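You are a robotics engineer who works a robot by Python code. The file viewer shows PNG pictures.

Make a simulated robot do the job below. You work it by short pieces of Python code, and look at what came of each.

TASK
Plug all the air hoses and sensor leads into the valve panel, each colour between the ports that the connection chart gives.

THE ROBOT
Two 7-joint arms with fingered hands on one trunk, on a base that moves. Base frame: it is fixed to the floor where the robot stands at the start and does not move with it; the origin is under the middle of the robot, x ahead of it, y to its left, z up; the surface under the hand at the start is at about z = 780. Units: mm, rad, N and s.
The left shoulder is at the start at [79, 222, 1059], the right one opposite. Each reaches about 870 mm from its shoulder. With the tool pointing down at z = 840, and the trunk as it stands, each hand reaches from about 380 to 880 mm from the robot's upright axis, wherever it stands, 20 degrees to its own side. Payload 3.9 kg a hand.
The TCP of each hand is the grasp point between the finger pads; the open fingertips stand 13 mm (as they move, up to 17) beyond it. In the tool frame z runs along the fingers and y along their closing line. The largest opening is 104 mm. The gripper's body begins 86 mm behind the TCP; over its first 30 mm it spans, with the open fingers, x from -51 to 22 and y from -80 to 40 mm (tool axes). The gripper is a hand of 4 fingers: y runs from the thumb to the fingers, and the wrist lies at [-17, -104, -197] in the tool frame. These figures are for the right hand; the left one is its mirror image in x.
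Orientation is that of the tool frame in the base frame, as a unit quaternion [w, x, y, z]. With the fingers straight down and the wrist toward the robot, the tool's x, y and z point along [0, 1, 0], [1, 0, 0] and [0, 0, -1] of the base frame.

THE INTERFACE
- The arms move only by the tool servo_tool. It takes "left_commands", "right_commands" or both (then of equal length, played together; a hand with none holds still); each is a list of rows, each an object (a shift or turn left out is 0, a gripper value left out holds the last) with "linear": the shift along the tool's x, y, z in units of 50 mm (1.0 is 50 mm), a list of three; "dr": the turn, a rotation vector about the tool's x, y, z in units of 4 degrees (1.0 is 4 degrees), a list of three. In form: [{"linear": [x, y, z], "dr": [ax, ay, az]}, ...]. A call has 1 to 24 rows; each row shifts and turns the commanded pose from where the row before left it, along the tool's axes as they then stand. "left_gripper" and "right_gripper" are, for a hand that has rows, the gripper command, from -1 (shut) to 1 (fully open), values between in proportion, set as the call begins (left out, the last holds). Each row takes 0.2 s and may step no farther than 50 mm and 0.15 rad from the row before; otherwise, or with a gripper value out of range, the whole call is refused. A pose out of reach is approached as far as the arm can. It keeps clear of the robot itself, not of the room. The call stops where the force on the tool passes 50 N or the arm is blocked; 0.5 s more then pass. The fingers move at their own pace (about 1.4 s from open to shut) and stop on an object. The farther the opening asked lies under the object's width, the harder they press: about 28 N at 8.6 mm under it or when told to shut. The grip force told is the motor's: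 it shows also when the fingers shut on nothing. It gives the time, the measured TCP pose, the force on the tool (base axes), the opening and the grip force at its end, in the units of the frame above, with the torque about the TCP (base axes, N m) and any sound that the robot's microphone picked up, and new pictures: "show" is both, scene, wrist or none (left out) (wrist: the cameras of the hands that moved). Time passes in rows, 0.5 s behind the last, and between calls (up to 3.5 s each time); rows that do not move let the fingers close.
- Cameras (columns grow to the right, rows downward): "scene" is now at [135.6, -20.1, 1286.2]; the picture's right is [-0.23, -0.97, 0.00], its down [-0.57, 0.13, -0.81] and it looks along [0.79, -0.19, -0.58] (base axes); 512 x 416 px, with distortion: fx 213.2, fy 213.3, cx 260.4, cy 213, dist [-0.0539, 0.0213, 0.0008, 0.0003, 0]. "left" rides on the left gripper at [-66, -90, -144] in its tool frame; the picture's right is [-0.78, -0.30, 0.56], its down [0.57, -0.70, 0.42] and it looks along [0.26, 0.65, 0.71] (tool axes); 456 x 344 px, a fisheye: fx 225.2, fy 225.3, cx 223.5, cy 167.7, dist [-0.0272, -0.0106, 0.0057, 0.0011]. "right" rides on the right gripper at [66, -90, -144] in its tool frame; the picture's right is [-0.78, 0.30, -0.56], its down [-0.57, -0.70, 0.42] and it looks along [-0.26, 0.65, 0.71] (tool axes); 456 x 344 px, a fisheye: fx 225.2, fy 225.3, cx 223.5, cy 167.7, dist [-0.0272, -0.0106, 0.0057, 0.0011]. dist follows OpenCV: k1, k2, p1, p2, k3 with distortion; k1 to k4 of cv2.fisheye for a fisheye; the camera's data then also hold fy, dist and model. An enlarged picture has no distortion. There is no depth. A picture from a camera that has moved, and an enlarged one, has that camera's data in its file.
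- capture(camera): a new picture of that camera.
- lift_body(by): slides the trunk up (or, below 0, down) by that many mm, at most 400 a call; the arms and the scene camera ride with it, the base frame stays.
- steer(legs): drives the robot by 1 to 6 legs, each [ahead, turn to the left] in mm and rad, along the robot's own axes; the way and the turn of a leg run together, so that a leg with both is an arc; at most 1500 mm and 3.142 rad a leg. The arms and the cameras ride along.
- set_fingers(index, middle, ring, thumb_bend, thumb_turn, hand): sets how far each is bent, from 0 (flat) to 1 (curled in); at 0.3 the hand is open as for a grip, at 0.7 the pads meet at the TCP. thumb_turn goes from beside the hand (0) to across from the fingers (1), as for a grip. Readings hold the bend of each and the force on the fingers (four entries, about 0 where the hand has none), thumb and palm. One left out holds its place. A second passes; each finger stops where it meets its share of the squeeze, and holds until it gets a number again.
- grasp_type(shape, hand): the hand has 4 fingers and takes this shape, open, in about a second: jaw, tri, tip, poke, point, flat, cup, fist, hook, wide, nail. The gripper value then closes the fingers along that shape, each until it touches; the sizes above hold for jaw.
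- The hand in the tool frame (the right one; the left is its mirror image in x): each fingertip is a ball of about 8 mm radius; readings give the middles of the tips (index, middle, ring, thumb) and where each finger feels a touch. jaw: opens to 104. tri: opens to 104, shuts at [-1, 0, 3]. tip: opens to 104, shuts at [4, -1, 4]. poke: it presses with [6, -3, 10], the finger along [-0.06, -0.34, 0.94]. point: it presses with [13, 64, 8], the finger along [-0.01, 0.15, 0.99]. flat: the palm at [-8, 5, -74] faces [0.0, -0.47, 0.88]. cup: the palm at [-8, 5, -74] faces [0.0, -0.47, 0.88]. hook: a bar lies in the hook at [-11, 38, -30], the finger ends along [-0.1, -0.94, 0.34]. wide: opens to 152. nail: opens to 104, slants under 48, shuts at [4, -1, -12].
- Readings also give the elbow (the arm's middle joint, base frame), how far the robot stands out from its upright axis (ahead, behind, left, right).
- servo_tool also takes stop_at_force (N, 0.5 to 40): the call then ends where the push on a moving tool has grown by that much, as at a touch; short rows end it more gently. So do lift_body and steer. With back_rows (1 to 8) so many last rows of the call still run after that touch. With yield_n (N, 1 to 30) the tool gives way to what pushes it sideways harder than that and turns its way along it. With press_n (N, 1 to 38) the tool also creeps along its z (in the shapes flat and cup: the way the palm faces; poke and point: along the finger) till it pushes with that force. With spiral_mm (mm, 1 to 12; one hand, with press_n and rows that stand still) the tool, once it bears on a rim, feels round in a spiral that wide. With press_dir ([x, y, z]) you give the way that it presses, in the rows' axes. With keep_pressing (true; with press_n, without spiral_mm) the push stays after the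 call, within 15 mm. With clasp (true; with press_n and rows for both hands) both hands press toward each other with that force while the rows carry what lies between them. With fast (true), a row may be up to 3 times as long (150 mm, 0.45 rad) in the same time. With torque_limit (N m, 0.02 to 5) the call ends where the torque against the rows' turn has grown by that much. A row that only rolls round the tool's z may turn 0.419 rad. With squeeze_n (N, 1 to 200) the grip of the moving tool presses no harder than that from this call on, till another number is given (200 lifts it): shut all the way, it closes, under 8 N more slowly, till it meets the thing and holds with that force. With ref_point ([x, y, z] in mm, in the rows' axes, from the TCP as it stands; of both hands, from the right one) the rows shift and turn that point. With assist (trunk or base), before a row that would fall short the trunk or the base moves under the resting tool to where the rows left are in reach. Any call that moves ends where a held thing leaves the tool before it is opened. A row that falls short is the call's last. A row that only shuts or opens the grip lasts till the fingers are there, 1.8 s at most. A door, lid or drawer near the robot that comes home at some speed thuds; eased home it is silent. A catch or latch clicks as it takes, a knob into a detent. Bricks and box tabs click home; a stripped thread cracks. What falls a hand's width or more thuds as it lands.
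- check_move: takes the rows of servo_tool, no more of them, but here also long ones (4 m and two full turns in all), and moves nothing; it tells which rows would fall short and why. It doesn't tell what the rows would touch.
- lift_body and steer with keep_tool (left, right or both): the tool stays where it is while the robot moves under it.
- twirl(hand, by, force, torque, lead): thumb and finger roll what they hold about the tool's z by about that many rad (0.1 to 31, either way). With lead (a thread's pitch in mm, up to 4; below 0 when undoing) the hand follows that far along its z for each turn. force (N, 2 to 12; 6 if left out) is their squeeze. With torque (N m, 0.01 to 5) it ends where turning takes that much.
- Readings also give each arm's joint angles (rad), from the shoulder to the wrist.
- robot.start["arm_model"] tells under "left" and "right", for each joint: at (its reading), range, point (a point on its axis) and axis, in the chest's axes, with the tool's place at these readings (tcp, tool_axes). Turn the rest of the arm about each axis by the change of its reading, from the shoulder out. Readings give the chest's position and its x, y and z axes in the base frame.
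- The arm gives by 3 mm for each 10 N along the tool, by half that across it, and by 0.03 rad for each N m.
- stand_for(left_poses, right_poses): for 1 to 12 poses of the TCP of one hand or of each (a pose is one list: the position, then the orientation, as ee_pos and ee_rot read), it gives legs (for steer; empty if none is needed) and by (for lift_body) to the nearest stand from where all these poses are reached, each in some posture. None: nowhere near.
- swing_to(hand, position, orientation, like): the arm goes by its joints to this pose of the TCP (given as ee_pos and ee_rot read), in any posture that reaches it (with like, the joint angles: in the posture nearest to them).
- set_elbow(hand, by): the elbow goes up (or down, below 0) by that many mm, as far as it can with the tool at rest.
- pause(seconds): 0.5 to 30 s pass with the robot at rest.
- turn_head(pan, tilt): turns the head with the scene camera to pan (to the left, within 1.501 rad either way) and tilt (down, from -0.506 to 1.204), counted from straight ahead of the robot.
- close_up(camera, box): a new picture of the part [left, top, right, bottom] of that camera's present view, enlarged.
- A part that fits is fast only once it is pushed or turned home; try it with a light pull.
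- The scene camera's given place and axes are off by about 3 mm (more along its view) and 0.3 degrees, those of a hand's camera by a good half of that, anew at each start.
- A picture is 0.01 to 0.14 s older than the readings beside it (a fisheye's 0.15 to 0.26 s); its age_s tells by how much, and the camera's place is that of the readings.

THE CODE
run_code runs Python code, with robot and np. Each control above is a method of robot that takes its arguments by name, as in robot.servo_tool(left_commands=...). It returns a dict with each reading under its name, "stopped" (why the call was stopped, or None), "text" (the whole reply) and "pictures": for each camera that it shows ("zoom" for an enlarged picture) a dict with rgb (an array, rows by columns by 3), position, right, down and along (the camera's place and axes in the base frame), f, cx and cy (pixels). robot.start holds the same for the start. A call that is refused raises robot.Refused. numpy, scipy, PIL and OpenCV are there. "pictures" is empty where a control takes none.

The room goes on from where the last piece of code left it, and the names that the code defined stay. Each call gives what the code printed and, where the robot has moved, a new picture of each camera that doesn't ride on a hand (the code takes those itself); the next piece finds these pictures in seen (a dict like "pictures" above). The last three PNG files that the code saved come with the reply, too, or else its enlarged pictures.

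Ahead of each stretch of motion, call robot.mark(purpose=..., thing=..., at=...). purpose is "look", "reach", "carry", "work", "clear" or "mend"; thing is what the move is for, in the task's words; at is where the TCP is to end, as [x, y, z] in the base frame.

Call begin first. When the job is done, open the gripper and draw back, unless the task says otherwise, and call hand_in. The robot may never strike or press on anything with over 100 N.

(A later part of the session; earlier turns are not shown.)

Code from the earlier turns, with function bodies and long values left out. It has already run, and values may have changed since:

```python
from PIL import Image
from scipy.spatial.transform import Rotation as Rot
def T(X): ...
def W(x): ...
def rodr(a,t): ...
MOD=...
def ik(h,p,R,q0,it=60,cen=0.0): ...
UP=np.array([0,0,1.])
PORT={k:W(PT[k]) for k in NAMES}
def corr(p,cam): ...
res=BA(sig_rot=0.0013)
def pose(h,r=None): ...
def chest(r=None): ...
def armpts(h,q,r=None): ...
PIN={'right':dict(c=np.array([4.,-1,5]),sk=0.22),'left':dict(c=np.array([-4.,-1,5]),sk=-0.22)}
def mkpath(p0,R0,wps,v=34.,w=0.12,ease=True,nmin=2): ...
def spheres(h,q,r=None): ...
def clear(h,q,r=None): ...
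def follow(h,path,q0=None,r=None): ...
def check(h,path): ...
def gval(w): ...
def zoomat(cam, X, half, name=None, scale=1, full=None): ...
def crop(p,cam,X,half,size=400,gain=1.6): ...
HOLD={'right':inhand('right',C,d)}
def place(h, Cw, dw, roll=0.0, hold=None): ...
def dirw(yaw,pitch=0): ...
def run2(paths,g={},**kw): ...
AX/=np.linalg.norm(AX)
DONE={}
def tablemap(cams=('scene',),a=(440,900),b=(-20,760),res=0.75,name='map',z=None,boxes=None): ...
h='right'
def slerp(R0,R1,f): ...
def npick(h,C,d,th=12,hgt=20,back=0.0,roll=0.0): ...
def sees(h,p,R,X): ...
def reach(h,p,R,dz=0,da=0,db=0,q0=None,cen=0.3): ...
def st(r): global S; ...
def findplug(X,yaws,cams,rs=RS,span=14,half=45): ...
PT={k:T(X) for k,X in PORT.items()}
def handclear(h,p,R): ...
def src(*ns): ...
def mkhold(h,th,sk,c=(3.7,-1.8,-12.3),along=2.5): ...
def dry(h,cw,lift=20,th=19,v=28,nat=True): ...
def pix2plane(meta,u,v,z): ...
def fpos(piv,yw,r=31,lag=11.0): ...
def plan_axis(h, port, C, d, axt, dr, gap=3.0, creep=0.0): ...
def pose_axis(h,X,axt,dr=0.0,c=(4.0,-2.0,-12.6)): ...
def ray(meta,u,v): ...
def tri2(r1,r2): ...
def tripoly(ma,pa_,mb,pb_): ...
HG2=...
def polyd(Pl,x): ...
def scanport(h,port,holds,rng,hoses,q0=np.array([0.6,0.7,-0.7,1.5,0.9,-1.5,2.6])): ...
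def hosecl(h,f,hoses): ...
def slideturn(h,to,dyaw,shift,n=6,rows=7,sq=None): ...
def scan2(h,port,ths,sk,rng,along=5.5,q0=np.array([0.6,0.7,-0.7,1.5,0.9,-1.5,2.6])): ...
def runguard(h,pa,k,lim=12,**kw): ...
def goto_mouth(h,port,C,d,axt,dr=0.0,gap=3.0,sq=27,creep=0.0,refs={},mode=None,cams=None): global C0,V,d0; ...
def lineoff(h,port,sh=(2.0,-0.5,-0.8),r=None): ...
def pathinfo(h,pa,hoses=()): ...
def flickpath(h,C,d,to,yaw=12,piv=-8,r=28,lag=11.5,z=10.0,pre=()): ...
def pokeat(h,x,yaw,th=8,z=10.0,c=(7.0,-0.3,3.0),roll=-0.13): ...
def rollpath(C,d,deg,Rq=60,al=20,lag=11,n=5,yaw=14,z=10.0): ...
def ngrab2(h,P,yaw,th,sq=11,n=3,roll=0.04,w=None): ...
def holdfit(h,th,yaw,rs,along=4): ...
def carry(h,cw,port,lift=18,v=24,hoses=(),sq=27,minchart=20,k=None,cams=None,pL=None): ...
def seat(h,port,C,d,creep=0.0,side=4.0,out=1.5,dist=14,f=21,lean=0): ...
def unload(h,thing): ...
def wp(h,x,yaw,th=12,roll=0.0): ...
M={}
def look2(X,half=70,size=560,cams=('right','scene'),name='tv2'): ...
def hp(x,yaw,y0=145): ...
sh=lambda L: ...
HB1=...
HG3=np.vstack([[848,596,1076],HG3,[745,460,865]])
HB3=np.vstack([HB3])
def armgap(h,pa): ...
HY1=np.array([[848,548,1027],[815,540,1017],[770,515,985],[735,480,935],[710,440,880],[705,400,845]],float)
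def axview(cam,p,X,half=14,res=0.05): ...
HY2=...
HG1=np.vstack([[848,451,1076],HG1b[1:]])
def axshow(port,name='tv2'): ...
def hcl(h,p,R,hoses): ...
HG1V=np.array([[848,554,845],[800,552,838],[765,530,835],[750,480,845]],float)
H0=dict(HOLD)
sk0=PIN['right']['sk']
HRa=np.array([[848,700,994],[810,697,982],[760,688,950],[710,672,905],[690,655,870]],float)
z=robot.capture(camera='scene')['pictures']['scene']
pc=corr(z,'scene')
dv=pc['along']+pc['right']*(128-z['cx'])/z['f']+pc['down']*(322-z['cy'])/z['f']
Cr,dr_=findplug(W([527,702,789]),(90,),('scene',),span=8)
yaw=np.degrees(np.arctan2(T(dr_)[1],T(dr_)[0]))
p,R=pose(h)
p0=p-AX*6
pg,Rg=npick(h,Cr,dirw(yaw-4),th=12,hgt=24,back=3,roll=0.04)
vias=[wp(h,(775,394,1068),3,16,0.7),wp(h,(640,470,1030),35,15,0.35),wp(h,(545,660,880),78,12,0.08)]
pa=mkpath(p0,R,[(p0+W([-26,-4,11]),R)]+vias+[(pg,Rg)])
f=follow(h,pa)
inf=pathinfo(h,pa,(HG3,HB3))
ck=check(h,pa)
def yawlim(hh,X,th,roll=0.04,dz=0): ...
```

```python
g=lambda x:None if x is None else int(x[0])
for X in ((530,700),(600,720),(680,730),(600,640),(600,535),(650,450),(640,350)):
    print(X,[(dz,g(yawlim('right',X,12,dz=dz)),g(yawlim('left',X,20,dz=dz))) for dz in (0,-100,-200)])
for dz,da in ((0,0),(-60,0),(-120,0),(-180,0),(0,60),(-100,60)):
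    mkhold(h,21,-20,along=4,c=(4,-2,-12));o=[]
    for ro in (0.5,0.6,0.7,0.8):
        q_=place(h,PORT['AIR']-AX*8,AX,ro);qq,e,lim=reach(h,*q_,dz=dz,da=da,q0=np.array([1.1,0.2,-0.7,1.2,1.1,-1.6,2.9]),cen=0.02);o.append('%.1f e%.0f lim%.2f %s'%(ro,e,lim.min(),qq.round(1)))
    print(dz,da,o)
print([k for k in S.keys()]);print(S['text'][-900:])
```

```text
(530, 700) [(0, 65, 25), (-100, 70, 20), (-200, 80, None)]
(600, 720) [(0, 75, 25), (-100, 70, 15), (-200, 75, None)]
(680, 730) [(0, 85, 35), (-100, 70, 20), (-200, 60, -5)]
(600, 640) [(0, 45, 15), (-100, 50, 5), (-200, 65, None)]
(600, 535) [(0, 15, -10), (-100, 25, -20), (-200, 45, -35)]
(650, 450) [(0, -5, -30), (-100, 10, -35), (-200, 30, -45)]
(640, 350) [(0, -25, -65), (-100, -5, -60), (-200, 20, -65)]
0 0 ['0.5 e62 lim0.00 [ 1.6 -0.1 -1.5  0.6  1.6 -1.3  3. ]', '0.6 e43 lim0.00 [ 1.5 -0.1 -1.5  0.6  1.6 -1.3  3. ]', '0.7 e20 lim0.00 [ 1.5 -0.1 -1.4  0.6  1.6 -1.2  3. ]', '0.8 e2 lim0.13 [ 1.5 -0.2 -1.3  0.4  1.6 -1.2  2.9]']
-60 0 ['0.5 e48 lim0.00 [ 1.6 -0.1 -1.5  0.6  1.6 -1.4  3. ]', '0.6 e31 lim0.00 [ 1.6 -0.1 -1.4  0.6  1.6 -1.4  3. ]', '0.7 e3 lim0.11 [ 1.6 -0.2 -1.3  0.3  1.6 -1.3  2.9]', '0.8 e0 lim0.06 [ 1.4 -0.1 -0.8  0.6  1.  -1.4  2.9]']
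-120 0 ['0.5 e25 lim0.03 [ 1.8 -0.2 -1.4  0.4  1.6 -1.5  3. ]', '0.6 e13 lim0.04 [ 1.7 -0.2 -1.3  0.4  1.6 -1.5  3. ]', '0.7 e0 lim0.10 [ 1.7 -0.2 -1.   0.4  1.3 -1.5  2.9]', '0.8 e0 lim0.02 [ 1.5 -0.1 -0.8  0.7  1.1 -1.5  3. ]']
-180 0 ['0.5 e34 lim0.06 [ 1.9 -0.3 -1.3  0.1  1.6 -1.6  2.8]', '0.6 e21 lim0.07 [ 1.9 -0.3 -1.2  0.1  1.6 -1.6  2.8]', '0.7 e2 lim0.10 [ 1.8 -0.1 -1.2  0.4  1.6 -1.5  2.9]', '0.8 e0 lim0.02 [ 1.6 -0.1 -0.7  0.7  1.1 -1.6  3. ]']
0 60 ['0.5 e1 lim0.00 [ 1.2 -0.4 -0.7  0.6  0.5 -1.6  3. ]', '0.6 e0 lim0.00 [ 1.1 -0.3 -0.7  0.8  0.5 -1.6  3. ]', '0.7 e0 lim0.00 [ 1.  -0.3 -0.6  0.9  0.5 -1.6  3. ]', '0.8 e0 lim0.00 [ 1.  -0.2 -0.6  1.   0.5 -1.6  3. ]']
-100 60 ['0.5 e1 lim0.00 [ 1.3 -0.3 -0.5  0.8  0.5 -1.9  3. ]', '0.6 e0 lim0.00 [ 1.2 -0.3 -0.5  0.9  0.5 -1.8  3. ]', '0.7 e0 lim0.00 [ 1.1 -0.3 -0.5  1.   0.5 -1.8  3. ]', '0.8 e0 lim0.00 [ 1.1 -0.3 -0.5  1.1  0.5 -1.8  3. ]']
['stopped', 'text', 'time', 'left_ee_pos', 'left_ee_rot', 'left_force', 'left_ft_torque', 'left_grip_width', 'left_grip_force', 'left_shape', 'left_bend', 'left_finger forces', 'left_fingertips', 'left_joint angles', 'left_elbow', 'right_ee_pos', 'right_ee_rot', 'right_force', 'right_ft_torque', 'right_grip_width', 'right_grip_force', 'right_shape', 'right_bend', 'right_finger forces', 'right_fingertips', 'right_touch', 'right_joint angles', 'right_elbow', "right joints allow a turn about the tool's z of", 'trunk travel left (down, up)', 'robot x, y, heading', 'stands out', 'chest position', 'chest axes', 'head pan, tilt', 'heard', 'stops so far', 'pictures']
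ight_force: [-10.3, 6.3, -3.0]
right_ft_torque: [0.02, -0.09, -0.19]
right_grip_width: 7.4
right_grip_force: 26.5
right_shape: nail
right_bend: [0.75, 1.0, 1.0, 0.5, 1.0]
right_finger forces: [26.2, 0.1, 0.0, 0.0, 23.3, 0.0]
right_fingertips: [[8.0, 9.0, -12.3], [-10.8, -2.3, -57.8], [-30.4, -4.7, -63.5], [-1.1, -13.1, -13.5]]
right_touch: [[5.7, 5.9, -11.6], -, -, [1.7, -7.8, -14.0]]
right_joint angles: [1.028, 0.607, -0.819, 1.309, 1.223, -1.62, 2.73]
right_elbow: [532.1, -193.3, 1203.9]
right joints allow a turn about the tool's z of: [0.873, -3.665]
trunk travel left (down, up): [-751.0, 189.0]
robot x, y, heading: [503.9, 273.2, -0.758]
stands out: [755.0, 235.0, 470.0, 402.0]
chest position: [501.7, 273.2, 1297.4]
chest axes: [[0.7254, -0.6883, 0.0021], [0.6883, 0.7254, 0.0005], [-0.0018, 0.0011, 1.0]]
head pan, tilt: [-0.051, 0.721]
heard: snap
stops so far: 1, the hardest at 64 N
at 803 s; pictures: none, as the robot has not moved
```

```python
def quat(R): x,y,z,w=Rot.from_matrix(R).as_quat();return [w,x,y,z]
def P7(q_): return list(map(float,q_[0]))+quat(q_[1])
mkhold('right',21,-20,along=4,c=(4,-2,-12));mkhold('left',21,-20,along=4,c=(4,-2,-12))
RP=[P7(npick('right',Cr,dirw(87),th=21,hgt=1)),P7(place('right',PORT['AIR']-AX*6,AX,0.65)),P7(place('right',PORT['AIR']-AX*60,AX,0.65))]
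LP=[P7(place('left',PORT['P']-AX*6,AX,-1.5)),P7(npick('left',W([560,330,0]),dirw(-125),th=21,hgt=1))]
print(robot.stand_for(left_poses=LP,right_poses=RP)['text'][:300])
# flipped left wrist: follow the whole errand
q=np.array([0.5,0.7,-1.0,1.4,-1.9,1.7,1.1]);L='left'
seq=[npick(L,Cr,dirw(87),th=21,hgt=1)]+[place(L,W(x),dirw(y),-r_) for x,y,r_ in [((560,700,840),70,0.3),((660,690,865),35,0.9),((770,650,860),8,1.35),((876,622,854),0,1.4),((780,660,880),0,1.3),((640,620,960),-40,0.8),((560,400,900),-110,0.2)]]+[npick(L,W([570,290,0]),dirw(-122),th=21,hgt=1)]+[place(L,W(x),dirw(y),-r_) for x,y,r_ in [((570,420,900),-100,0.3),((620,640,1020),-45,0.9),((760,700,1000),-5,1.3),((876,700,994),0,1.3)]]
for a_,b_ in zip([seq[0]]+seq,seq):
    for pp,RR in mkpath(*a_,[b_]):
        q,e,lim=reach(L,pp,RR,q0=q,cen=0.02)
    print(T(b_[0]).round(),'e%.0f lim%.2f'%(e,lim.min()),q.round(1),clear(L,q))
```

```text
legs: None
by: None
[527. 702. 775.] e0 lim0.47 [ 0.7  0.7 -1.4  1.3 -1.7  1.5  1.2] {'chart': (438, 'wrist'), 'table': -2, 'panel': 166, 'elb': array([ 482.,  893., 1138.])}
[562. 695. 828.] e0 lim0.73 [ 1.1  0.9 -1.7  1.7 -1.8  1.3  1.3] {'chart': (428, 'wrist'), 'table': 43, 'panel': 205, 'elb': array([ 518.,  913., 1224.])}
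[662. 680. 857.] e0 lim0.60 [ 0.8  1.2 -1.4  1.9 -2.1  0.8  0.7] {'chart': (493, 'hand'), 'table': 55, 'panel': 202, 'elb': array([ 448.,  987., 1233.])}
[768. 637. 857.] e0 lim1.21 [ 0.5  0.9 -1.1  1.3 -1.1  0.7 -1. ] {'chart': (491, 'hand'), 'table': 39, 'panel': 82, 'elb': array([ 429.,  954., 1145.])}
[872. 609. 851.] e0 lim0.41 [ 0.8  0.5 -1.1  0.4 -0.9  1.  -1.5] {'chart': (505, 'hand'), 'table': 32, 'panel': -44, 'elb': array([ 513.,  822., 1134.])}
[776. 648. 876.] e0 lim1.19 [ 0.6  0.9 -1.1  1.2 -1.1  0.8 -1.1] {'chart': (505, 'hand'), 'table': 61, 'panel': 52, 'elb': array([ 446.,  953., 1162.])}
[631. 616. 951.] e0 lim0.63 [ 1.   1.2 -1.3  1.9 -1.6  1.1 -0.9] {'chart': (435, 'hand'), 'table': 152, 'panel': 154, 'elb': array([ 469.,  979., 1266.])}
[559. 404. 887.] e0 lim0.64 [ 1.4  0.4 -1.7  1.8 -2.2  1.  -1.1] {'chart': (228, 'hand'), 'table': 105, 'panel': 241, 'elb': array([ 580.,  760., 1275.])}
[570. 290. 775.] e0 lim0.22 [ 1.2 -0.  -1.8  1.2 -2.6  0.8 -1.1] {'chart': (121, 'hand'), 'table': -2, 'panel': 260, 'elb': array([ 533.,  653., 1184.])}
[567. 424. 888.] e0 lim0.78 [ 1.5  0.5 -1.8  1.7 -2.1  1.  -1. ] {'chart': (240, 'hand'), 'table': 103, 'panel': 240, 'elb': array([ 581.,  769., 1283.])}
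[ 610.  636. 1012.] e0 lim0.55 [ 1.1  1.4 -1.3  2.  -1.4  1.1 -1.1] {'chart': (460, 'hand'), 'table': 210, 'panel': 160, 'elb': array([ 444., 1001., 1308.])}
[755. 688. 996.] e0 lim0.98 [ 0.7  1.3 -1.1  1.5 -1.   1.  -1.1] {'chart': (534, 'hand'), 'table': 181, 'panel': 60, 'elb': array([ 426., 1003., 1242.])}
[872. 688. 990.] e0 lim0.92 [ 0.9  0.9 -1.1  1.  -1.   1.1 -1.1] {'chart': (554, 'hand'), 'table': 175, 'panel': -44, 'elb': array([ 498.,  935., 1215.])}
at 803 s; pictures: scene
```

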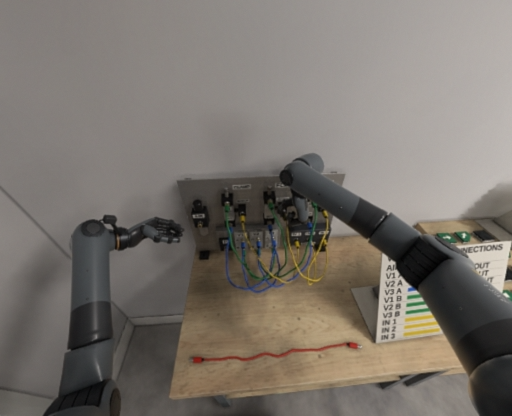

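```python
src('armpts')
pl,Rl=pose('left');print(T(pl),[T(Rl[:,i]).round(2) for i in range(3)],S['left_joint angles'])
def jpath(qa,qb,n=21):
    out=[]
    for u in np.linspace(0,1,n):
        q=qa+(qb-qa)*u;x,R_,pts,axs=armpts('left',q,None);sp=spheres('left',q)[0];X=T(np.array([s[0] for s in sp]));rad=np.array([s[1] for s in sp]);out.append((T(x),(X[:,0]+rad).max(),(X[:,2]-rad).min(),(X[:,1]+rad).max(),(X[:,1]-rad).min(),q))
    P=np.array([o[0] for o in out]);u=P[-1]-P[0];t=np.clip((P-P[0])@u/(u@u),0,1);dev=np.linalg.norm(P-P[0]-t[:,None]*u,axis=1).max()
    return dict(dev=round(dev),sink=round(min(P[0,2],P[-1,2])-P[:,2].min()),amax=round(max(o[1] for o in out)),zmin=round(min(o[2] for o in out)),bmax=round(max(o[3] for o in out)),bmin=round(min(o[4] for o in out))),P
for xs in ((600,860,1090),(560,900,1100)):
  for rot in (0,-0.5):
    Rs=rodr(UP,rot)@Rl;qs=follow('left',mkpath(pl,Rl,[(W(xs),Rs)]))[-1]
    for xe in ((520,790,1010),(540,860,1050)):
        pe,Re=wp('left',xe,80,18,0.1);qe,e,lim=reach('left',pe,Re,q0=np.array([1.0,0.9,-1.5,1.7,-1.8,1.3,1.3]),cen=0.02)
        print(xs,rot,xe,qs[0].round(1),'%.0f'%qs[1],qe.round(1),'e%.0f'%e,jpath(qs[0],qe)[0])
```

```text
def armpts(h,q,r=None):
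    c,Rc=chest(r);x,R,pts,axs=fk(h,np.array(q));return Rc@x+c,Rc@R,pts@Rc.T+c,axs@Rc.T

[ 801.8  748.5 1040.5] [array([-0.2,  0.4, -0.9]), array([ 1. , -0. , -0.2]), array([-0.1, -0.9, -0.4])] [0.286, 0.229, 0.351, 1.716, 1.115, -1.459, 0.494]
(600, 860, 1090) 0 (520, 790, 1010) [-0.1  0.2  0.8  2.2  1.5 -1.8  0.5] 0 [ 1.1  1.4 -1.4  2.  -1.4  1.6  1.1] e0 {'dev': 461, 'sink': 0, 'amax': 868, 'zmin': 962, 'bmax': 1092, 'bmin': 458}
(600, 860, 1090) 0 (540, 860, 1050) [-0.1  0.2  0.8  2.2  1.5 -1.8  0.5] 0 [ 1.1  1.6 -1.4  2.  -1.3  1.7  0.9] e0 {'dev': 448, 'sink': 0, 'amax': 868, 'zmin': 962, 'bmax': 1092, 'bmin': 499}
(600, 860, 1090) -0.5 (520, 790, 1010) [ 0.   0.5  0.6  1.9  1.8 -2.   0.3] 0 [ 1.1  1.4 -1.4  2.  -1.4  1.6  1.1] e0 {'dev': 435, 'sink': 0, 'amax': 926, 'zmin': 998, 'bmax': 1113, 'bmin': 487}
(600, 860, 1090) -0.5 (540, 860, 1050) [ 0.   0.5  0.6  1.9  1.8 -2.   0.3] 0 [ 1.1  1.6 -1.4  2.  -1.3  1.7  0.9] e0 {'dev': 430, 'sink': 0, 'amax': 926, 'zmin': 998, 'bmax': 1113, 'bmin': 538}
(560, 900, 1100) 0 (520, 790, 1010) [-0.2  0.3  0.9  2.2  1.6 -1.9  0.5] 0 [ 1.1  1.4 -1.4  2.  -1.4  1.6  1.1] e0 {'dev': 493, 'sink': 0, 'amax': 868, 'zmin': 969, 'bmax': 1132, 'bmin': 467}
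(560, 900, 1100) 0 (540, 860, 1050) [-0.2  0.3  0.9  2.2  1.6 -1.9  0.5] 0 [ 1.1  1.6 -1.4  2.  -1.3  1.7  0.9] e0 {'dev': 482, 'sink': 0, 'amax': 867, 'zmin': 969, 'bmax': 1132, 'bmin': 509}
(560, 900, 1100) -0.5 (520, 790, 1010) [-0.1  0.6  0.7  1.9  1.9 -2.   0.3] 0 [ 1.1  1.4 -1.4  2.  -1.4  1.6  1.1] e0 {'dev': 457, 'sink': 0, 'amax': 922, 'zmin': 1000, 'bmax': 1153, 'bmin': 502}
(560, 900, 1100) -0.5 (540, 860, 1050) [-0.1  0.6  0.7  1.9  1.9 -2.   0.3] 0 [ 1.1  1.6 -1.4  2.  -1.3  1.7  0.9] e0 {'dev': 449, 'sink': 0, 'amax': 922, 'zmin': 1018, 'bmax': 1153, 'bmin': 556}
at 803 s; pictures: none, as the robot has not moved
```

```python
look2(W([790,520,930]),half=170,size=680,cams=('left','scene'))
```

```text
at 803 s; pictures: tv2.png
```

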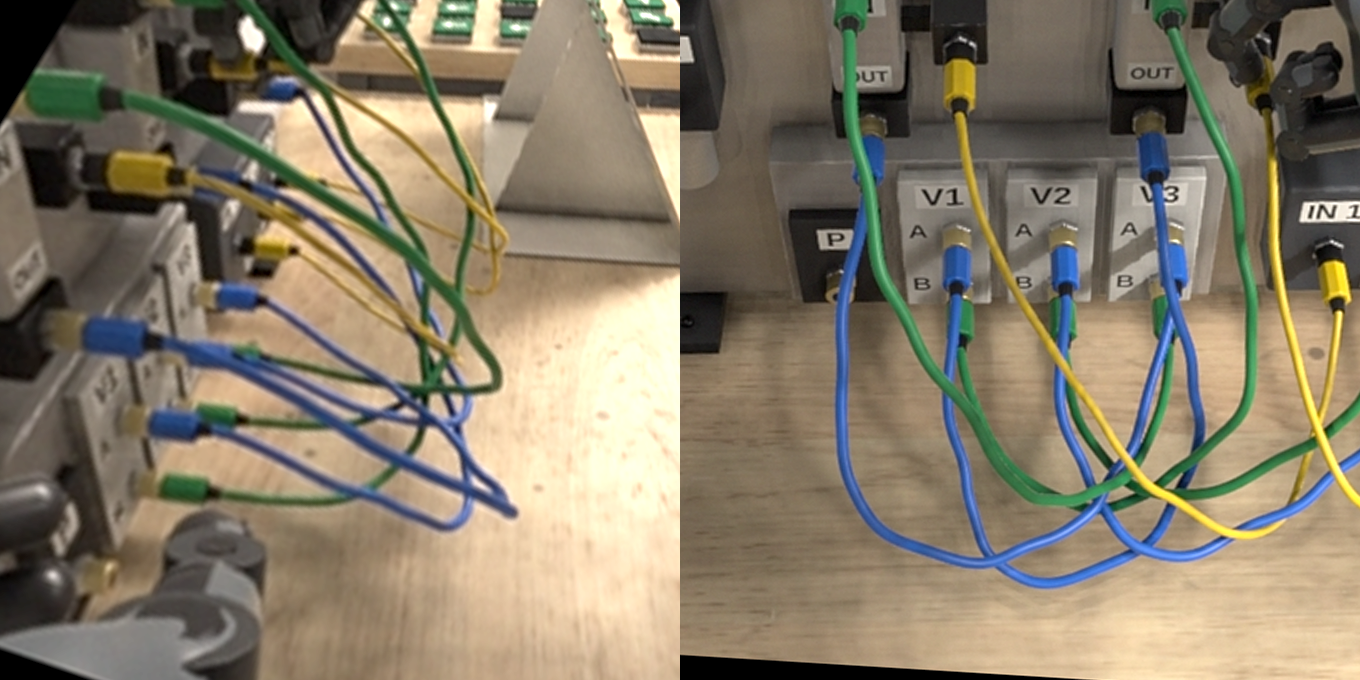

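```python
HY1=tripoly(M['scene'],sh([(960,115),(980,215),(1020,300),(1075,385),(1135,470),(1190,510),(1240,535)]),M['left'],[(190,178),(240,197),(290,225),(340,258),(390,300),(430,330),(460,355)])
HY1=np.vstack([[848,548,1027],HY1])
HB1=np.array([[848,554,891],[788,557,868],[745,550,850],[720,520,825],[725,480,825],[736,442,839],[790,440,920],[848,451,977]],float)
PLUGS=[np.array([[848,PT[k][1],PT[k][2]],[896,PT[k][1],PT[k][2]]]) for k in DONE]
HOS=[HG3,HB3,HB1,HG1V,HY1,HG1,HG2,HY2]
def dens(H,s=4):
    o=[]
    for a_,b_ in zip(H,H[1:]): o+=list(np.linspace(a_,b_,max(2,int(np.linalg.norm(b_-a_)/s))))
    return np.array(o)
OP=np.vstack([dens(H) for H in HOS]+[dens(H) for H in PLUGS]);OR=np.r_[np.full(sum(len(dens(H)) for H in HOS),3.),np.full(sum(len(dens(H)) for H in PLUGS),9.5)]
def los(cam,port):
    m=99
    for da in (-32,-16,0,10):
        X=T(PORT[port])+[da,0,0];u=cam-X;L_=np.linalg.norm(u);u/=L_;t=np.clip((OP-X)@u,0,L_);m=min(m,(np.linalg.norm(OP-X-t[:,None]*u,axis=1)-OR).min())
    return m
res=[]
for a_ in range(560,821,20):
  for b_ in range(380,661,15):
    for z_ in range(980,1321,20):
        cam=np.array([a_,b_,z_],float);m1=los(cam,'P')
        if m1<11: continue
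        m2=los(cam,'AIR');res.append((m1,m2,cam))
print(len(res))
for m1,m2,cam in sorted([r_ for r_ in res if r_[1]>10],key=lambda r_:np.linalg.norm(r_[2]-T(PORT['P'])))[::4][:40]:
    u=cam-T(PORT['P']);L_=np.linalg.norm(u);print(cam,'%.0f %.0f'%(m1,m2),'L%.0f'%L_,(u/L_).round(2))
```

```text
Traceback (most recent call last):
  File "code414", line 1, in <module>
    HY1=tripoly(M['scene'],sh([(960,115),(980,215),(1020,300),(1075,385),(1135,470),(1190,510),(1240,535)]),M['left'],[(190,178),(240,197),(290,225),(340,258),(390,300),(430,330),(460,355)])
                           ~~^^^^^^^^^^^^^^^^^^^^^^^^^^^^^^^^^^^^^^^^^^^^^^^^^^^^^^^^^^^^^^^^^^^^^^^^^^^^^^
  File "code382", line 2, in <lambda>
    sh=lambda L:[(u-o,v) for u,v in L]
                  ~^~
TypeError: unsupported operand type(s) for -: 'int' and 'list'
at 803 s; pictures: none, as the robot has not moved
```

```python
sh=lambda L_:[(u-680,v) for u,v in L_]
HY1=tripoly(M['scene'],sh([(960,115),(980,215),(1020,300),(1075,385),(1135,470),(1190,510),(1240,535)]),M['left'],[(190,178),(240,197),(290,225),(340,258),(390,300),(430,330),(460,355)])
HY1=np.vstack([[848,548,1027],HY1])
HB1=np.array([[848,554,891],[788,557,868],[745,550,850],[720,520,825],[725,480,825],[736,442,839],[790,440,920],[848,451,977]],float)
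PLUGS=[np.array([[848,PT[k][1],PT[k][2]],[896,PT[k][1],PT[k][2]]]) for k in DONE]
HOS=[HG3,HB3,HB1,HG1V,HY1,HG1,HG2,HY2]
def dens(H,s=4):
    o=[]
    for a_,b_ in zip(H,H[1:]): o+=list(np.linspace(a_,b_,max(2,int(np.linalg.norm(b_-a_)/s))))
    return np.array(o)
OP=np.vstack([dens(H) for H in HOS]+[dens(H) for H in PLUGS]);OR=np.r_[np.full(sum(len(dens(H)) for H in HOS),3.),np.full(sum(len(dens(H)) for H in PLUGS),9.5)]
def los(cam,port):
    m=99
    for da in (-32,-16,0,10):
        X=T(PORT[port])+[da,0,0];u=cam-X;L_=np.linalg.norm(u);u/=L_;t=np.clip((OP-X)@u,0,L_);m=min(m,(np.linalg.norm(OP-X-t[:,None]*u,axis=1)-OR).min())
    return m
res=[]
for a_ in range(560,821,20):
  for b_ in range(380,661,15):
    for z_ in range(980,1321,20):
        cam=np.array([a_,b_,z_],float);m1=los(cam,'P')
        if m1<10: continue
        m2=los(cam,'AIR');res.append((m1,m2,cam))
print(len(res))
for m1,m2,cam in sorted([r_ for r_ in res if r_[1]>10],key=lambda r_:np.linalg.norm(r_[2]-T(PORT['P'])))[::4][:50]:
    u=cam-T(PORT['P']);L_=np.linalg.norm(u);print(cam,'%.0f %.0f'%(m1,m2),'L%.0f'%L_,(u/L_).round(2).tolist())
```

```text
[ 849.  547. 1026.] 1.7; [ 808.  538. 1002.] 0.1; [782. 520. 971.] 0.0; [759. 494. 932.] 0.3; [736. 463. 892.] 0.2; [729. 434. 864.] 0.4; [727. 406. 842.] 0.9; 
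1750
[820. 620. 980.] 18 21 L141 [-0.44, -0.02, 0.9]
[800. 635. 980.] 28 35 L151 [-0.54, 0.08, 0.83]
[ 820.  635. 1000.] 30 44 L159 [-0.39, 0.08, 0.92]
[800. 560. 980.] 27 11 L163 [-0.5, -0.38, 0.77]
[780. 575. 980.] 16 17 L169 [-0.6, -0.28, 0.75]
[ 800.  575. 1000.] 11 25 L174 [-0.47, -0.27, 0.84]
[760. 650. 980.] 36 52 L178 [-0.69, 0.15, 0.71]
[ 800.  560. 1000.] 20 20 L179 [-0.46, -0.35, 0.82]
[760. 575. 980.] 16 21 L182 [-0.67, -0.26, 0.69]
[760. 560. 980.] 22 19 L187 [-0.66, -0.34, 0.68]
[740. 635. 980.] 24 46 L191 [-0.75, 0.07, 0.66]
[740. 650. 980.] 35 57 L192 [-0.74, 0.14, 0.66]
[ 780.  635. 1020.] 25 49 L196 [-0.52, 0.06, 0.85]
[ 760.  575. 1000.] 11 11 L196 [-0.62, -0.24, 0.74]
[760. 530. 980.] 18 16 L199 [-0.62, -0.47, 0.64]
[ 800.  635. 1040.] 27 44 L204 [-0.4, 0.06, 0.91]
[ 800.  650. 1040.] 35 59 L205 [-0.4, 0.13, 0.91]
[720. 635. 980.] 24 52 L206 [-0.79, 0.06, 0.61]
[ 760.  650. 1020.] 33 64 L208 [-0.59, 0.13, 0.8]
[740. 530. 980.] 18 17 L211 [-0.67, -0.44, 0.6]
[ 780.  650. 1040.] 34 60 L214 [-0.48, 0.13, 0.87]
[ 820.  650. 1060.] 33 54 L217 [-0.29, 0.13, 0.95]
[ 720.  635. 1000.] 23 64 L219 [-0.74, 0.06, 0.67]
[ 820.  470. 1000.] 12 10 L220 [-0.28, -0.69, 0.66]
[700. 620. 980.] 14 49 L222 [-0.82, -0.01, 0.57]
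[ 760.  620. 1040.] 15 35 L223 [-0.55, -0.01, 0.84]
[ 740.  530. 1000.] 22 16 L224 [-0.64, -0.41, 0.65]
[700. 575. 980.] 11 28 L227 [-0.8, -0.21, 0.56]
[ 740.  515. 1000.] 17 22 L231 [-0.62, -0.47, 0.63]
[ 700.  620. 1000.] 13 59 L234 [-0.78, -0.01, 0.63]
[ 820.  620. 1080.] 16 26 L235 [-0.27, -0.01, 0.96]
[ 740.  650. 1040.] 30 69 L236 [-0.6, 0.12, 0.79]
[680. 635. 980.] 24 62 L239 [-0.85, 0.05, 0.53]
[ 760.  635. 1060.] 23 53 L240 [-0.51, 0.05, 0.86]
[ 760.  650. 1060.] 31 66 L241 [-0.51, 0.11, 0.85]
[680. 560. 980.] 19 27 L246 [-0.82, -0.25, 0.51]
[ 720.  635. 1040.] 21 61 L247 [-0.66, 0.05, 0.75]
[ 780.  620. 1080.] 18 39 L248 [-0.41, -0.01, 0.91]
[ 680.  620. 1000.] 14 63 L250 [-0.81, -0.01, 0.59]
[ 740.  620. 1060.] 15 47 L251 [-0.57, -0.01, 0.82]
[ 740.  650. 1060.] 30 71 L252 [-0.56, 0.11, 0.82]
[660. 620. 980.] 14 58 L256 [-0.87, -0.01, 0.49]
[ 680.  560. 1000.] 15 24 L257 [-0.79, -0.24, 0.57]
[ 800.  620. 1100.] 16 39 L260 [-0.32, -0.01, 0.95]
[700. 485. 980.] 18 11 L261 [-0.7, -0.53, 0.48]
[ 780.  470. 1040.] 10 12 L262 [-0.39, -0.58, 0.71]
[ 720.  620. 1060.] 13 53 L262 [-0.62, -0.01, 0.79]
[ 680.  650. 1020.] 30 82 L263 [-0.77, 0.1, 0.63]
[ 780.  620. 1100.] 18 44 L267 [-0.38, -0.01, 0.92]
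[ 740.  620. 1080.] 15 51 L267 [-0.53, -0.01, 0.85]
at 803 s; pictures: none, as the robot has not moved
```

```python
q=np.array([0.5,0.7,-1.0,1.4,-1.9,1.7,1.1]);LQ=[]
for a_,b_ in zip([seq[0]]+seq,seq):
    for i,(pp,RR) in enumerate(mkpath(*a_,[b_])):
        q,e,lim=reach('left',pp,RR,q0=q,cen=0.02)
        if i%2==0: LQ.append(q)
LS=np.array([np.r_[s[0],s[1]] for q in LQ for s in spheres('left',q)[0]])
rng=np.random.default_rng(1);cands=[]
for a_ in range(620,841,20):
  for b_ in range(260,531,15):
    for z_ in range(1100,1341,20):
        cam=np.array([a_,b_,z_],float);m1=los(cam,'P')
        if m1>=10 and los(cam,'AIR')>=9: cands.append((cam,m1))
print(len(cands))
c_,Rc_=chest();out=[];Rref=wp('right',(700,400,1000),20,10,0.7)[1];import time;t0=time.time()
while time.time()-t0<50 and len(out)<60:
    cam,m1=cands[rng.integers(len(cands))];R_=Rot.from_rotvec(rng.normal(size=3)*0.45).as_matrix()@Rref;p_=W(cam)-R_@[66,-90,-144]
    v=[sees('right',p_,R_,PORT[k]-AX*10) for k in ('P','AIR')];m=min(x[0] for x in v);oc=min(x[1] for x in v)
    if m<10 or oc<18: continue
    if handclear('right',p_,R_)[0]<35 or min(hcl('right',p_,R_,HOS)[1])<30: continue
    q,e,_=ik('right',Rc_.T@(p_-c_),Rc_.T@R_,np.array([0.8,0.7,-0.8,1.7,1.0,-1.4,2.0]),it=40)
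    if e>1: continue
    lim=np.minimum(q-MOD['right']['rng'][:,0],MOD['right']['rng'][:,1]-q).min();sp=np.array([np.r_[s[0],s[1]] for s in spheres('right',q)[0]])
    gap=(np.linalg.norm(sp[:,None,:3]-LS[None,:,:3],axis=2)-sp[:,None,3]-LS[None,:,3]).min();cl=clear('right',q)
    if lim<0.15 or cl['chart'][0]<50 or cl['panel']<0: continue
    out.append((gap,cam,m1,p_,R_,q,m,oc,Rot.from_matrix(R_@Rref.T).magnitude()))
out.sort(key=lambda x:-x[0])
for x in out[:14]: print('gap %.0f'%x[0],x[1],'los %.0f/%.0f'%(x[2],los(x[1],'AIR')),'L%.0f'%np.linalg.norm(x[1]-T(PORT['P'])),'tcp',T(x[3]).round(),x[5].round(1),'m%.0f oc%.0f rot%.2f'%x[6:])
print(len(out))
```

```text
373
gap 105 [ 840.  290. 1180.] los 12/18 L468 tcp [ 756.  404. 1066.] [ 0.7  0.8 -0.4  1.7  1.6 -1.8  2.7] m14 oc46 rot0.63
gap 85 [ 760.  305. 1200.] los 12/13 L485 tcp [ 739.  409. 1052.] [ 0.4  0.9 -0.4  2.1  1.2 -1.4  2.7] m28 oc44 rot0.59
gap 85 [ 680.  275. 1180.] los 11/9 L518 tcp [ 720.  362. 1025.] [ 0.   1.1 -0.4  2.2  0.9 -0.8  2. ] m29 oc39 rot0.92
gap 77 [ 740.  305. 1200.] los 16/10 L491 tcp [ 750.  451. 1091.] [ 0.3  0.8 -0.4  2.2  1.1 -1.1  2.5] m94 oc20 rot0.96
gap 77 [ 780.  335. 1200.] los 12/11 L461 tcp [ 735.  468. 1084.] [ 0.4  0.8 -0.4  2.   1.5 -1.3  2.1] m76 oc44 rot0.88
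gap 69 [ 740.  305. 1160.] los 12/18 L463 tcp [ 716.  459. 1066.] [ 0.2  0.8 -0.3  2.   1.6 -1.   1.9] m73 oc39 rot1.10
gap 67 [ 740.  305. 1160.] los 12/18 L463 tcp [ 733.  431. 1029.] [ 0.3  0.8 -0.4  2.1  1.1 -1.2  2.6] m47 oc44 rot0.76
gap 67 [ 740.  335. 1160.] los 15/14 L443 tcp [ 703.  446. 1020.] [ 0.3  0.9 -0.5  2.   1.5 -1.1  1.7] m40 oc45 rot0.97
gap 59 [ 780.  350. 1160.] los 13/18 L422 tcp [ 704.  489. 1069.] [ 0.4  0.7 -0.4  1.8  1.8 -1.3  1.6] m22 oc44 rot1.21
gap 58 [ 740.  305. 1160.] los 12/18 L463 tcp [ 706.  440. 1042.] [ 0.2  0.8 -0.4  2.1  1.4 -1.2  2.4] m49 oc46 rot0.80
gap 55 [ 740.  305. 1160.] los 12/18 L463 tcp [ 705.  429. 1031.] [ 0.3  0.9 -0.4  2.2  1.3 -1.3  2.6] m27 oc46 rot0.68
gap 51 [ 660.  410. 1340.] los 10/24 L575 tcp [ 652.  417. 1158.] [ 0.7  1.1 -0.4  2.3  1.5 -1.6  1.5] m33 oc45 rot1.27
gap 47 [ 740.  275. 1180.] los 10/18 L497 tcp [ 685.  407. 1067.] [ 0.2  0.9 -0.2  2.1  1.6 -1.4  2.4] m34 oc46 rot0.75
gap 40 [ 740.  335. 1140.] los 13/18 L430 tcp [ 726.  453. 1002.] [ 0.3  0.8 -0.5  2.1  1.  -1.2  2.5] m29 oc45 rot0.70
60
at 803 s; pictures: none, as the robot has not moved
```

```python
pP,RPo=out[1][3],out[1][4];POSTS=out
def lp(q): x,R_,_,_=armpts('left',np.array(q,float),None);return x,R_
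q0=np.array(S['left_joint angles'])
for q1 in ([-0.05,0.6,0.0,1.95,1.0,-0.55,0.6],[-0.1,0.75,-0.2,1.9,0.8,-0.55,0.6],[-0.2,0.7,0.0,1.9,0.6,-0.55,0.6]):
    e1=lp(q1);mid=lp(q0*0.5+np.array(q1)*0.5+[-0.15,0,0,0.1,0,-0.2,0]);pa=mkpath(pl,Rl,[mid,e1]);f=follow('left',pa)
    print(q1,T(mid[0]).round(),T(e1[0]).round(),'follow',f[-1][0].round(2),check('left',pa)[:80],min(handclear('left',*x)[0] for x in pa),'amax',max(881-clear('left',q)['panel'] for q,e in f))
    for q2 in ([0.2,0.85,-0.6,1.9,-0.2,0.7,0.8],[0.5,0.95,-1.0,1.9,-0.8,0.9,1.0],[0.7,1.0,-1.2,1.85,-1.3,1.1,1.1]):
        inf,Pp=jpath(f[-1][0],np.array(q2));print('   ',q2,T(lp(q2)[0]).round(),inf)
```

```text
[-0.05, 0.6, 0.0, 1.95, 1.0, -0.55, 0.6] [747. 785. 977.] [ 818.  788. 1043.] follow [ 0.1  0.1  0.3  1.9  0.9 -1.   0.2] every row is in reach 82.7 amax 847
    [0.2, 0.85, -0.6, 1.9, -0.2, 0.7, 0.8] [ 694.  554. 1156.] {'dev': 146, 'sink': 0, 'amax': 895, 'zmin': 953, 'bmax': 1018, 'bmin': 546}
    [0.5, 0.95, -1.0, 1.9, -0.8, 0.9, 1.0] [ 550.  489. 1031.] {'dev': 257, 'sink': 0, 'amax': 906, 'zmin': 953, 'bmax': 1021, 'bmin': 450}
    [0.7, 1.0, -1.2, 1.85, -1.3, 1.1, 1.1] [532. 568. 918.] {'dev': 344, 'sink': 0, 'amax': 911, 'zmin': 922, 'bmax': 1020, 'bmin': 419}
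[-0.1, 0.75, -0.2, 1.9, 0.8, -0.55, 0.6] [729. 794. 931.] [779. 794. 936.] follow [-0.1  0.2  0.2  1.9  0.7 -1.   0.1] every row is in reach 81.7 amax 834
    [0.2, 0.85, -0.6, 1.9, -0.2, 0.7, 0.8] [ 694.  554. 1156.] {'dev': 153, 'sink': 0, 'amax': 883, 'zmin': 930, 'bmax': 1018, 'bmin': 546}
    [0.5, 0.95, -1.0, 1.9, -0.8, 0.9, 1.0] [ 550.  489. 1031.] {'dev': 264, 'sink': 0, 'amax': 893, 'zmin': 930, 'bmax': 1021, 'bmin': 453}
    [0.7, 1.0, -1.2, 1.85, -1.3, 1.1, 1.1] [532. 568. 918.] {'dev': 349, 'sink': 0, 'amax': 899, 'zmin': 922, 'bmax': 1020, 'bmin': 427}
[-0.2, 0.7, 0.0, 1.9, 0.6, -0.55, 0.6] [723. 856. 924.] [780. 905. 959.] follow [-0.1  0.3  0.3  1.9  0.6 -0.9  0.1] every row is in reach 82.9 amax 836
    [0.2, 0.85, -0.6, 1.9, -0.2, 0.7, 0.8] [ 694.  554. 1156.] {'dev': 154, 'sink': 0, 'amax': 877, 'zmin': 954, 'bmax': 1018, 'bmin': 546}
    [0.5, 0.95, -1.0, 1.9, -0.8, 0.9, 1.0] [ 550.  489. 1031.] {'dev': 275, 'sink': 0, 'amax': 888, 'zmin': 954, 'bmax': 1021, 'bmin': 457}
    [0.7, 1.0, -1.2, 1.85, -1.3, 1.1, 1.1] [532. 568. 918.] {'dev': 364, 'sink': 0, 'amax': 894, 'zmin': 922, 'bmax': 1020, 'bmin': 436}
at 803 s; pictures: scene
```

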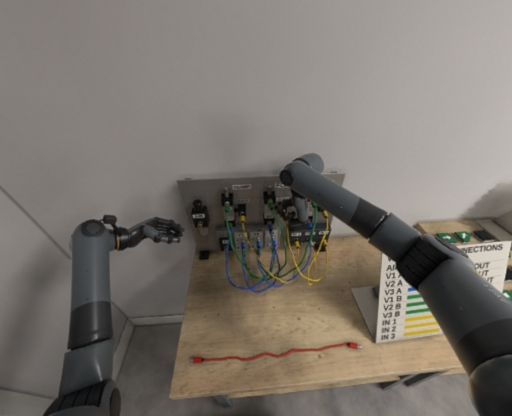

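```python
for q1 in ([-0.45,0.35,0.25,2.0,0.9,-0.6,0.4],[-0.4,0.4,0.15,2.05,0.9,-0.6,0.4],[-0.35,0.45,0.1,2.1,0.9,-0.6,0.4]):
    e1=lp(q1);mid=(W([740,810,1035]),slerp(Rl,e1[1],0.25)) if True else None
    pa=mkpath(pl,Rl,[mid,e1]);f=follow('left',pa);qa=f[-1][0]
    print(q1,T(e1[0]).round(),'follow',qa.round(2),check('left',pa)[:80],min(handclear('left',*x)[0] for x in pa),clear('left',qa),T(spheres('left',qa)[1][5]).round())
    for q2 in (np.r_[qa[:4],-1.9,0.8,0.9],np.r_[qa[:4]+[0.3,0.25,-0.45,-0.05],-1.8,0.9,1.0]):
        inf,Pp=jpath(qa,q2);e2=lp(q2);print('   ',q2.round(2),T(e2[0]).round(),inf)
        pb=mkpath(*e2,[wp('left',(535,760,900),85,18,0.1),npick('left',Cr,dirw(87),th=20,hgt=24,back=5,roll=0.04)]);fb=follow('left',pb,q0=q2);print('      ',len(pb),max(e for q,e in fb).round(),fb[-1][0].round(2),min(hosecl('left',fb,(HG3,HB3))))
```

```text
[-0.45, 0.35, 0.25, 2.0, 0.9, -0.6, 0.4] [682. 924. 907.] follow [-0.3 -0.   0.5  2.   0.8 -0.9  0.1] every row is in reach 83.0 {'chart': (652, 'fore'), 'table': 114, 'panel': 173, 'elb': array([ 221.,  766., 1012.])} [ 496.  984. 1014.]
    [-0.3 -0.   0.5  2.  -1.9  0.8  0.9] [ 728.  897. 1046.] {'dev': 206, 'sink': 0, 'amax': 738, 'zmin': 894, 'bmax': 1136, 'bmin': 700}
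       34 0.0 [ 0.3  0.6 -0.8  1.4 -2.2  1.9  1.1] 56
    [ 0.   0.2  0.1  2.  -1.8  0.9  1. ] [ 778.  636. 1141.] {'dev': 235, 'sink': 0, 'amax': 793, 'zmin': 894, 'bmax': 1070, 'bmin': 599}
       29 0.0 [ 0.4  0.6 -0.8  1.4 -2.1  1.9  1.1] 56
[-0.4, 0.4, 0.15, 2.05, 0.9, -0.6, 0.4] [709. 864. 934.] follow [-0.2 -0.   0.4  2.1  0.8 -1.   0.1] every row is in reach 83.8 {'chart': (642, 'fore'), 'table': 140, 'panel': 145, 'elb': array([ 232.,  760., 1010.])} [ 527.  949. 1032.]
    [-0.2 -0.   0.4  2.1 -1.9  0.8  0.9] [ 746.  838. 1082.] {'dev': 209, 'sink': 0, 'amax': 751, 'zmin': 920, 'bmax': 1086, 'bmin': 700}
       34 0.0 [ 0.3  0.6 -0.8  1.4 -2.2  1.9  1.1] 56
    [ 0.1  0.2 -0.   2.  -1.8  0.9  1. ] [ 756.  580. 1167.] {'dev': 239, 'sink': 0, 'amax': 800, 'zmin': 920, 'bmax': 1014, 'bmin': 547}
       29 0.0 [ 0.4  0.6 -0.8  1.4 -2.1  1.9  1.1] 56
[-0.35, 0.45, 0.1, 2.1, 0.9, -0.6, 0.4] [728. 828. 970.] follow [-0.2 -0.   0.4  2.1  0.8 -1.   0. ] every row is in reach 85.5 {'chart': (637, 'fore'), 'table': 177, 'panel': 126, 'elb': array([ 243.,  762., 1009.])} [ 549.  928. 1059.]
    [-0.2 -0.   0.4  2.1 -1.9  0.8  0.9] [ 755.  801. 1124.] {'dev': 210, 'sink': 0, 'amax': 763, 'zmin': 949, 'bmax': 1053, 'bmin': 700}
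       34 0.0 [ 0.3  0.6 -0.8  1.4 -2.1  1.9  1.1] 56
    [ 0.1  0.2 -0.1  2.1 -1.8  0.9  1. ] [ 736.  546. 1197.] {'dev': 242, 'sink': 0, 'amax': 809, 'zmin': 948, 'bmax': 979, 'bmin': 518}
       29 0.0 [ 0.4  0.6 -0.8  1.4 -2.1  1.9  1.1] 56
at 803 s; pictures: scene
```

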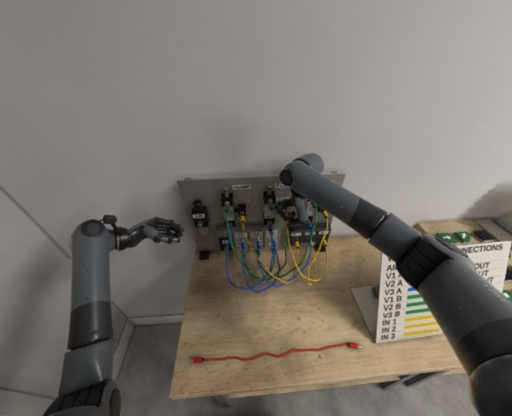

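```python
q1=[-0.28,0.05,0.4,2.1,0.8,-0.5,0.25];e1=lp(q1);paL=mkpath(pl,Rl,[(W([745,820,1035]),slerp(Rl,e1[1],0.25)),e1]);f=follow('left',paL);qa=f[-1][0]
print(T(e1[0]).round(),qa.round(2),check('left',paL)[:80],len(paL),min(handclear('left',*x)[0] for x in paL),clear('left',qa))
best=[]
for i in range(1500):
    q2=np.r_[qa[:4]+rng.uniform([0,0.3,-1.4,-0.3],[0.7,1.3,-0.2,0.2]),rng.uniform(-2.0,-0.9),rng.uniform(0.6,1.0),rng.uniform(0.3,1.2)];x=T(lp(q2)[0])
    if x[0]>740 or x[1]<850 or x[2]<950: continue
    inf,Pp=jpath(qa,q2,9)
    if inf['dev']<150 and inf['sink']<20 and inf['amax']<790 and inf['bmax']<1200:
        best.append((Rot.from_matrix(lp(q2)[1].T@wp('left',(535,760,900),85,18,0.1)[1]).magnitude(),q2,x,inf))
best.sort(key=lambda x:x[0])
for b_ in best[:6]: print(round(b_[0],2),b_[1].round(2).tolist(),b_[2].round(),b_[3])
p,R=pose(h);p0=p-AX*5
paR=mkpath(p0,R,[(p0+W([-26,-4,11]),R),(p0+W([-80,-6,42]),slerp(R,RPo,0.3)),(pP,RPo)],v=22)
f=follow(h,paR);print(pathinfo(h,paR,HOS),hosecl(h,f,(HG2,)),hosecl(h,f,(HG1,)),check(h,paR)[:100])
```

```text
[ 737.  942. 1019.] [-0.1 -0.1  0.6  2.1  0.8 -0.7  0. ] every row is in reach 11 85.6 {'chart': (609, 'fore'), 'table': 218, 'panel': 130, 'elb': array([ 253.,  734., 1009.])}
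{'chart': 144, 'table': 226, 'panel': (26.6, 'FEED IN/8'), 'hose': 9, 'err': 0, 'n': 9} [16, 9, 12, 20, 27, 32, 37, 41, 43] [16, 19, 24, 39, 55, 62, 67, 69, 70] every row is in reach
at 803 s; pictures: scene
```

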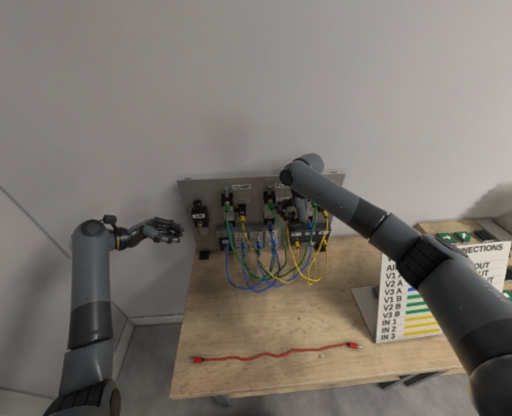

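```python
q1=[-0.42,0.15,0.4,2.1,0.8,-0.45,0.25];e1=lp(q1);paL=mkpath(pl,Rl,[(W([735,830,1030]),slerp(Rl,e1[1],0.25)),e1]);ck=check('left',paL);print(T(e1[0]).round(),ck[:80],len(paL))
if 'every' in ck:
    unload(h,'yellow plug in FEED SENSOR')
    p0,R=pose(h);paR=[(p0,R)]*2+mkpath(p0,R,[(p0+W([-26,-3,11]),R),(p0+W([-80,-3,42]),slerp(R,RPo,0.3)),(pP,RPo)],v=20)
    robot.mark(purpose='clear',thing='yellow plug in FEED SENSOR; the left hand makes room to turn its wrist for the red hose',at=pP.tolist())
    run2({'right':paR,'left':paL},g={'right':gval(21)},squeeze_n=11)
    print(S['left_joint angles'],S['right_joint angles'])
    ims=[crop(zoomat('right',PORT[k]-AX*10,60),'right',PORT[k]-AX*10,50,420)[0] for k in ('P','AIR')]+[crop(zoomat('scene',PORT['FEED SENSOR']-AX*10,36),'scene',PORT['FEED SENSOR']-AX*10,28,420)[0]]
    Image.fromarray(np.hstack(ims)).save('tv.png');tablemap(('scene',),a=(440,700),b=(150,780),res=0.75)
```

```text
[693. 982. 986.] every row is in reach 12
moved [ 0.2  2.5 -1.5] cpt [ 885.5  393.4 1020.5] []
t 803.4 w 7.4 gf 27.2 ff [26.6, 0.1, 0.0, 0.0, 26.3, 0.0] F [-1.9 -1.6  0.5] tips [8.0, 9.0, -12.3] [-1.1, -13.1, -13.5] touch [[5.6, 5.2, -12.2], None, None, [1.0, -8.2, -13.7]]
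t 806.1 right at [ 738.7  407.4 1052.7] err [ 0.1 -2.   0.5] rot 0.004 F [ 0.4 -0.  -0.3] w 22.2 gf 0.0
t 806.1 left at [693.9 981.7 983. ] err [ 0.8  0.  -2.6] rot 0.003 F [-0.1  0.7  0.1] w 25.2 gf 0.0
[-0.452, 0.199, 0.363, 2.093, 0.784, -0.393, 0.307] [0.449, 1.0, -0.518, 2.149, 1.241, -1.3, 2.704]
at 806 s; pictures: scene, tv.png, map.png
```

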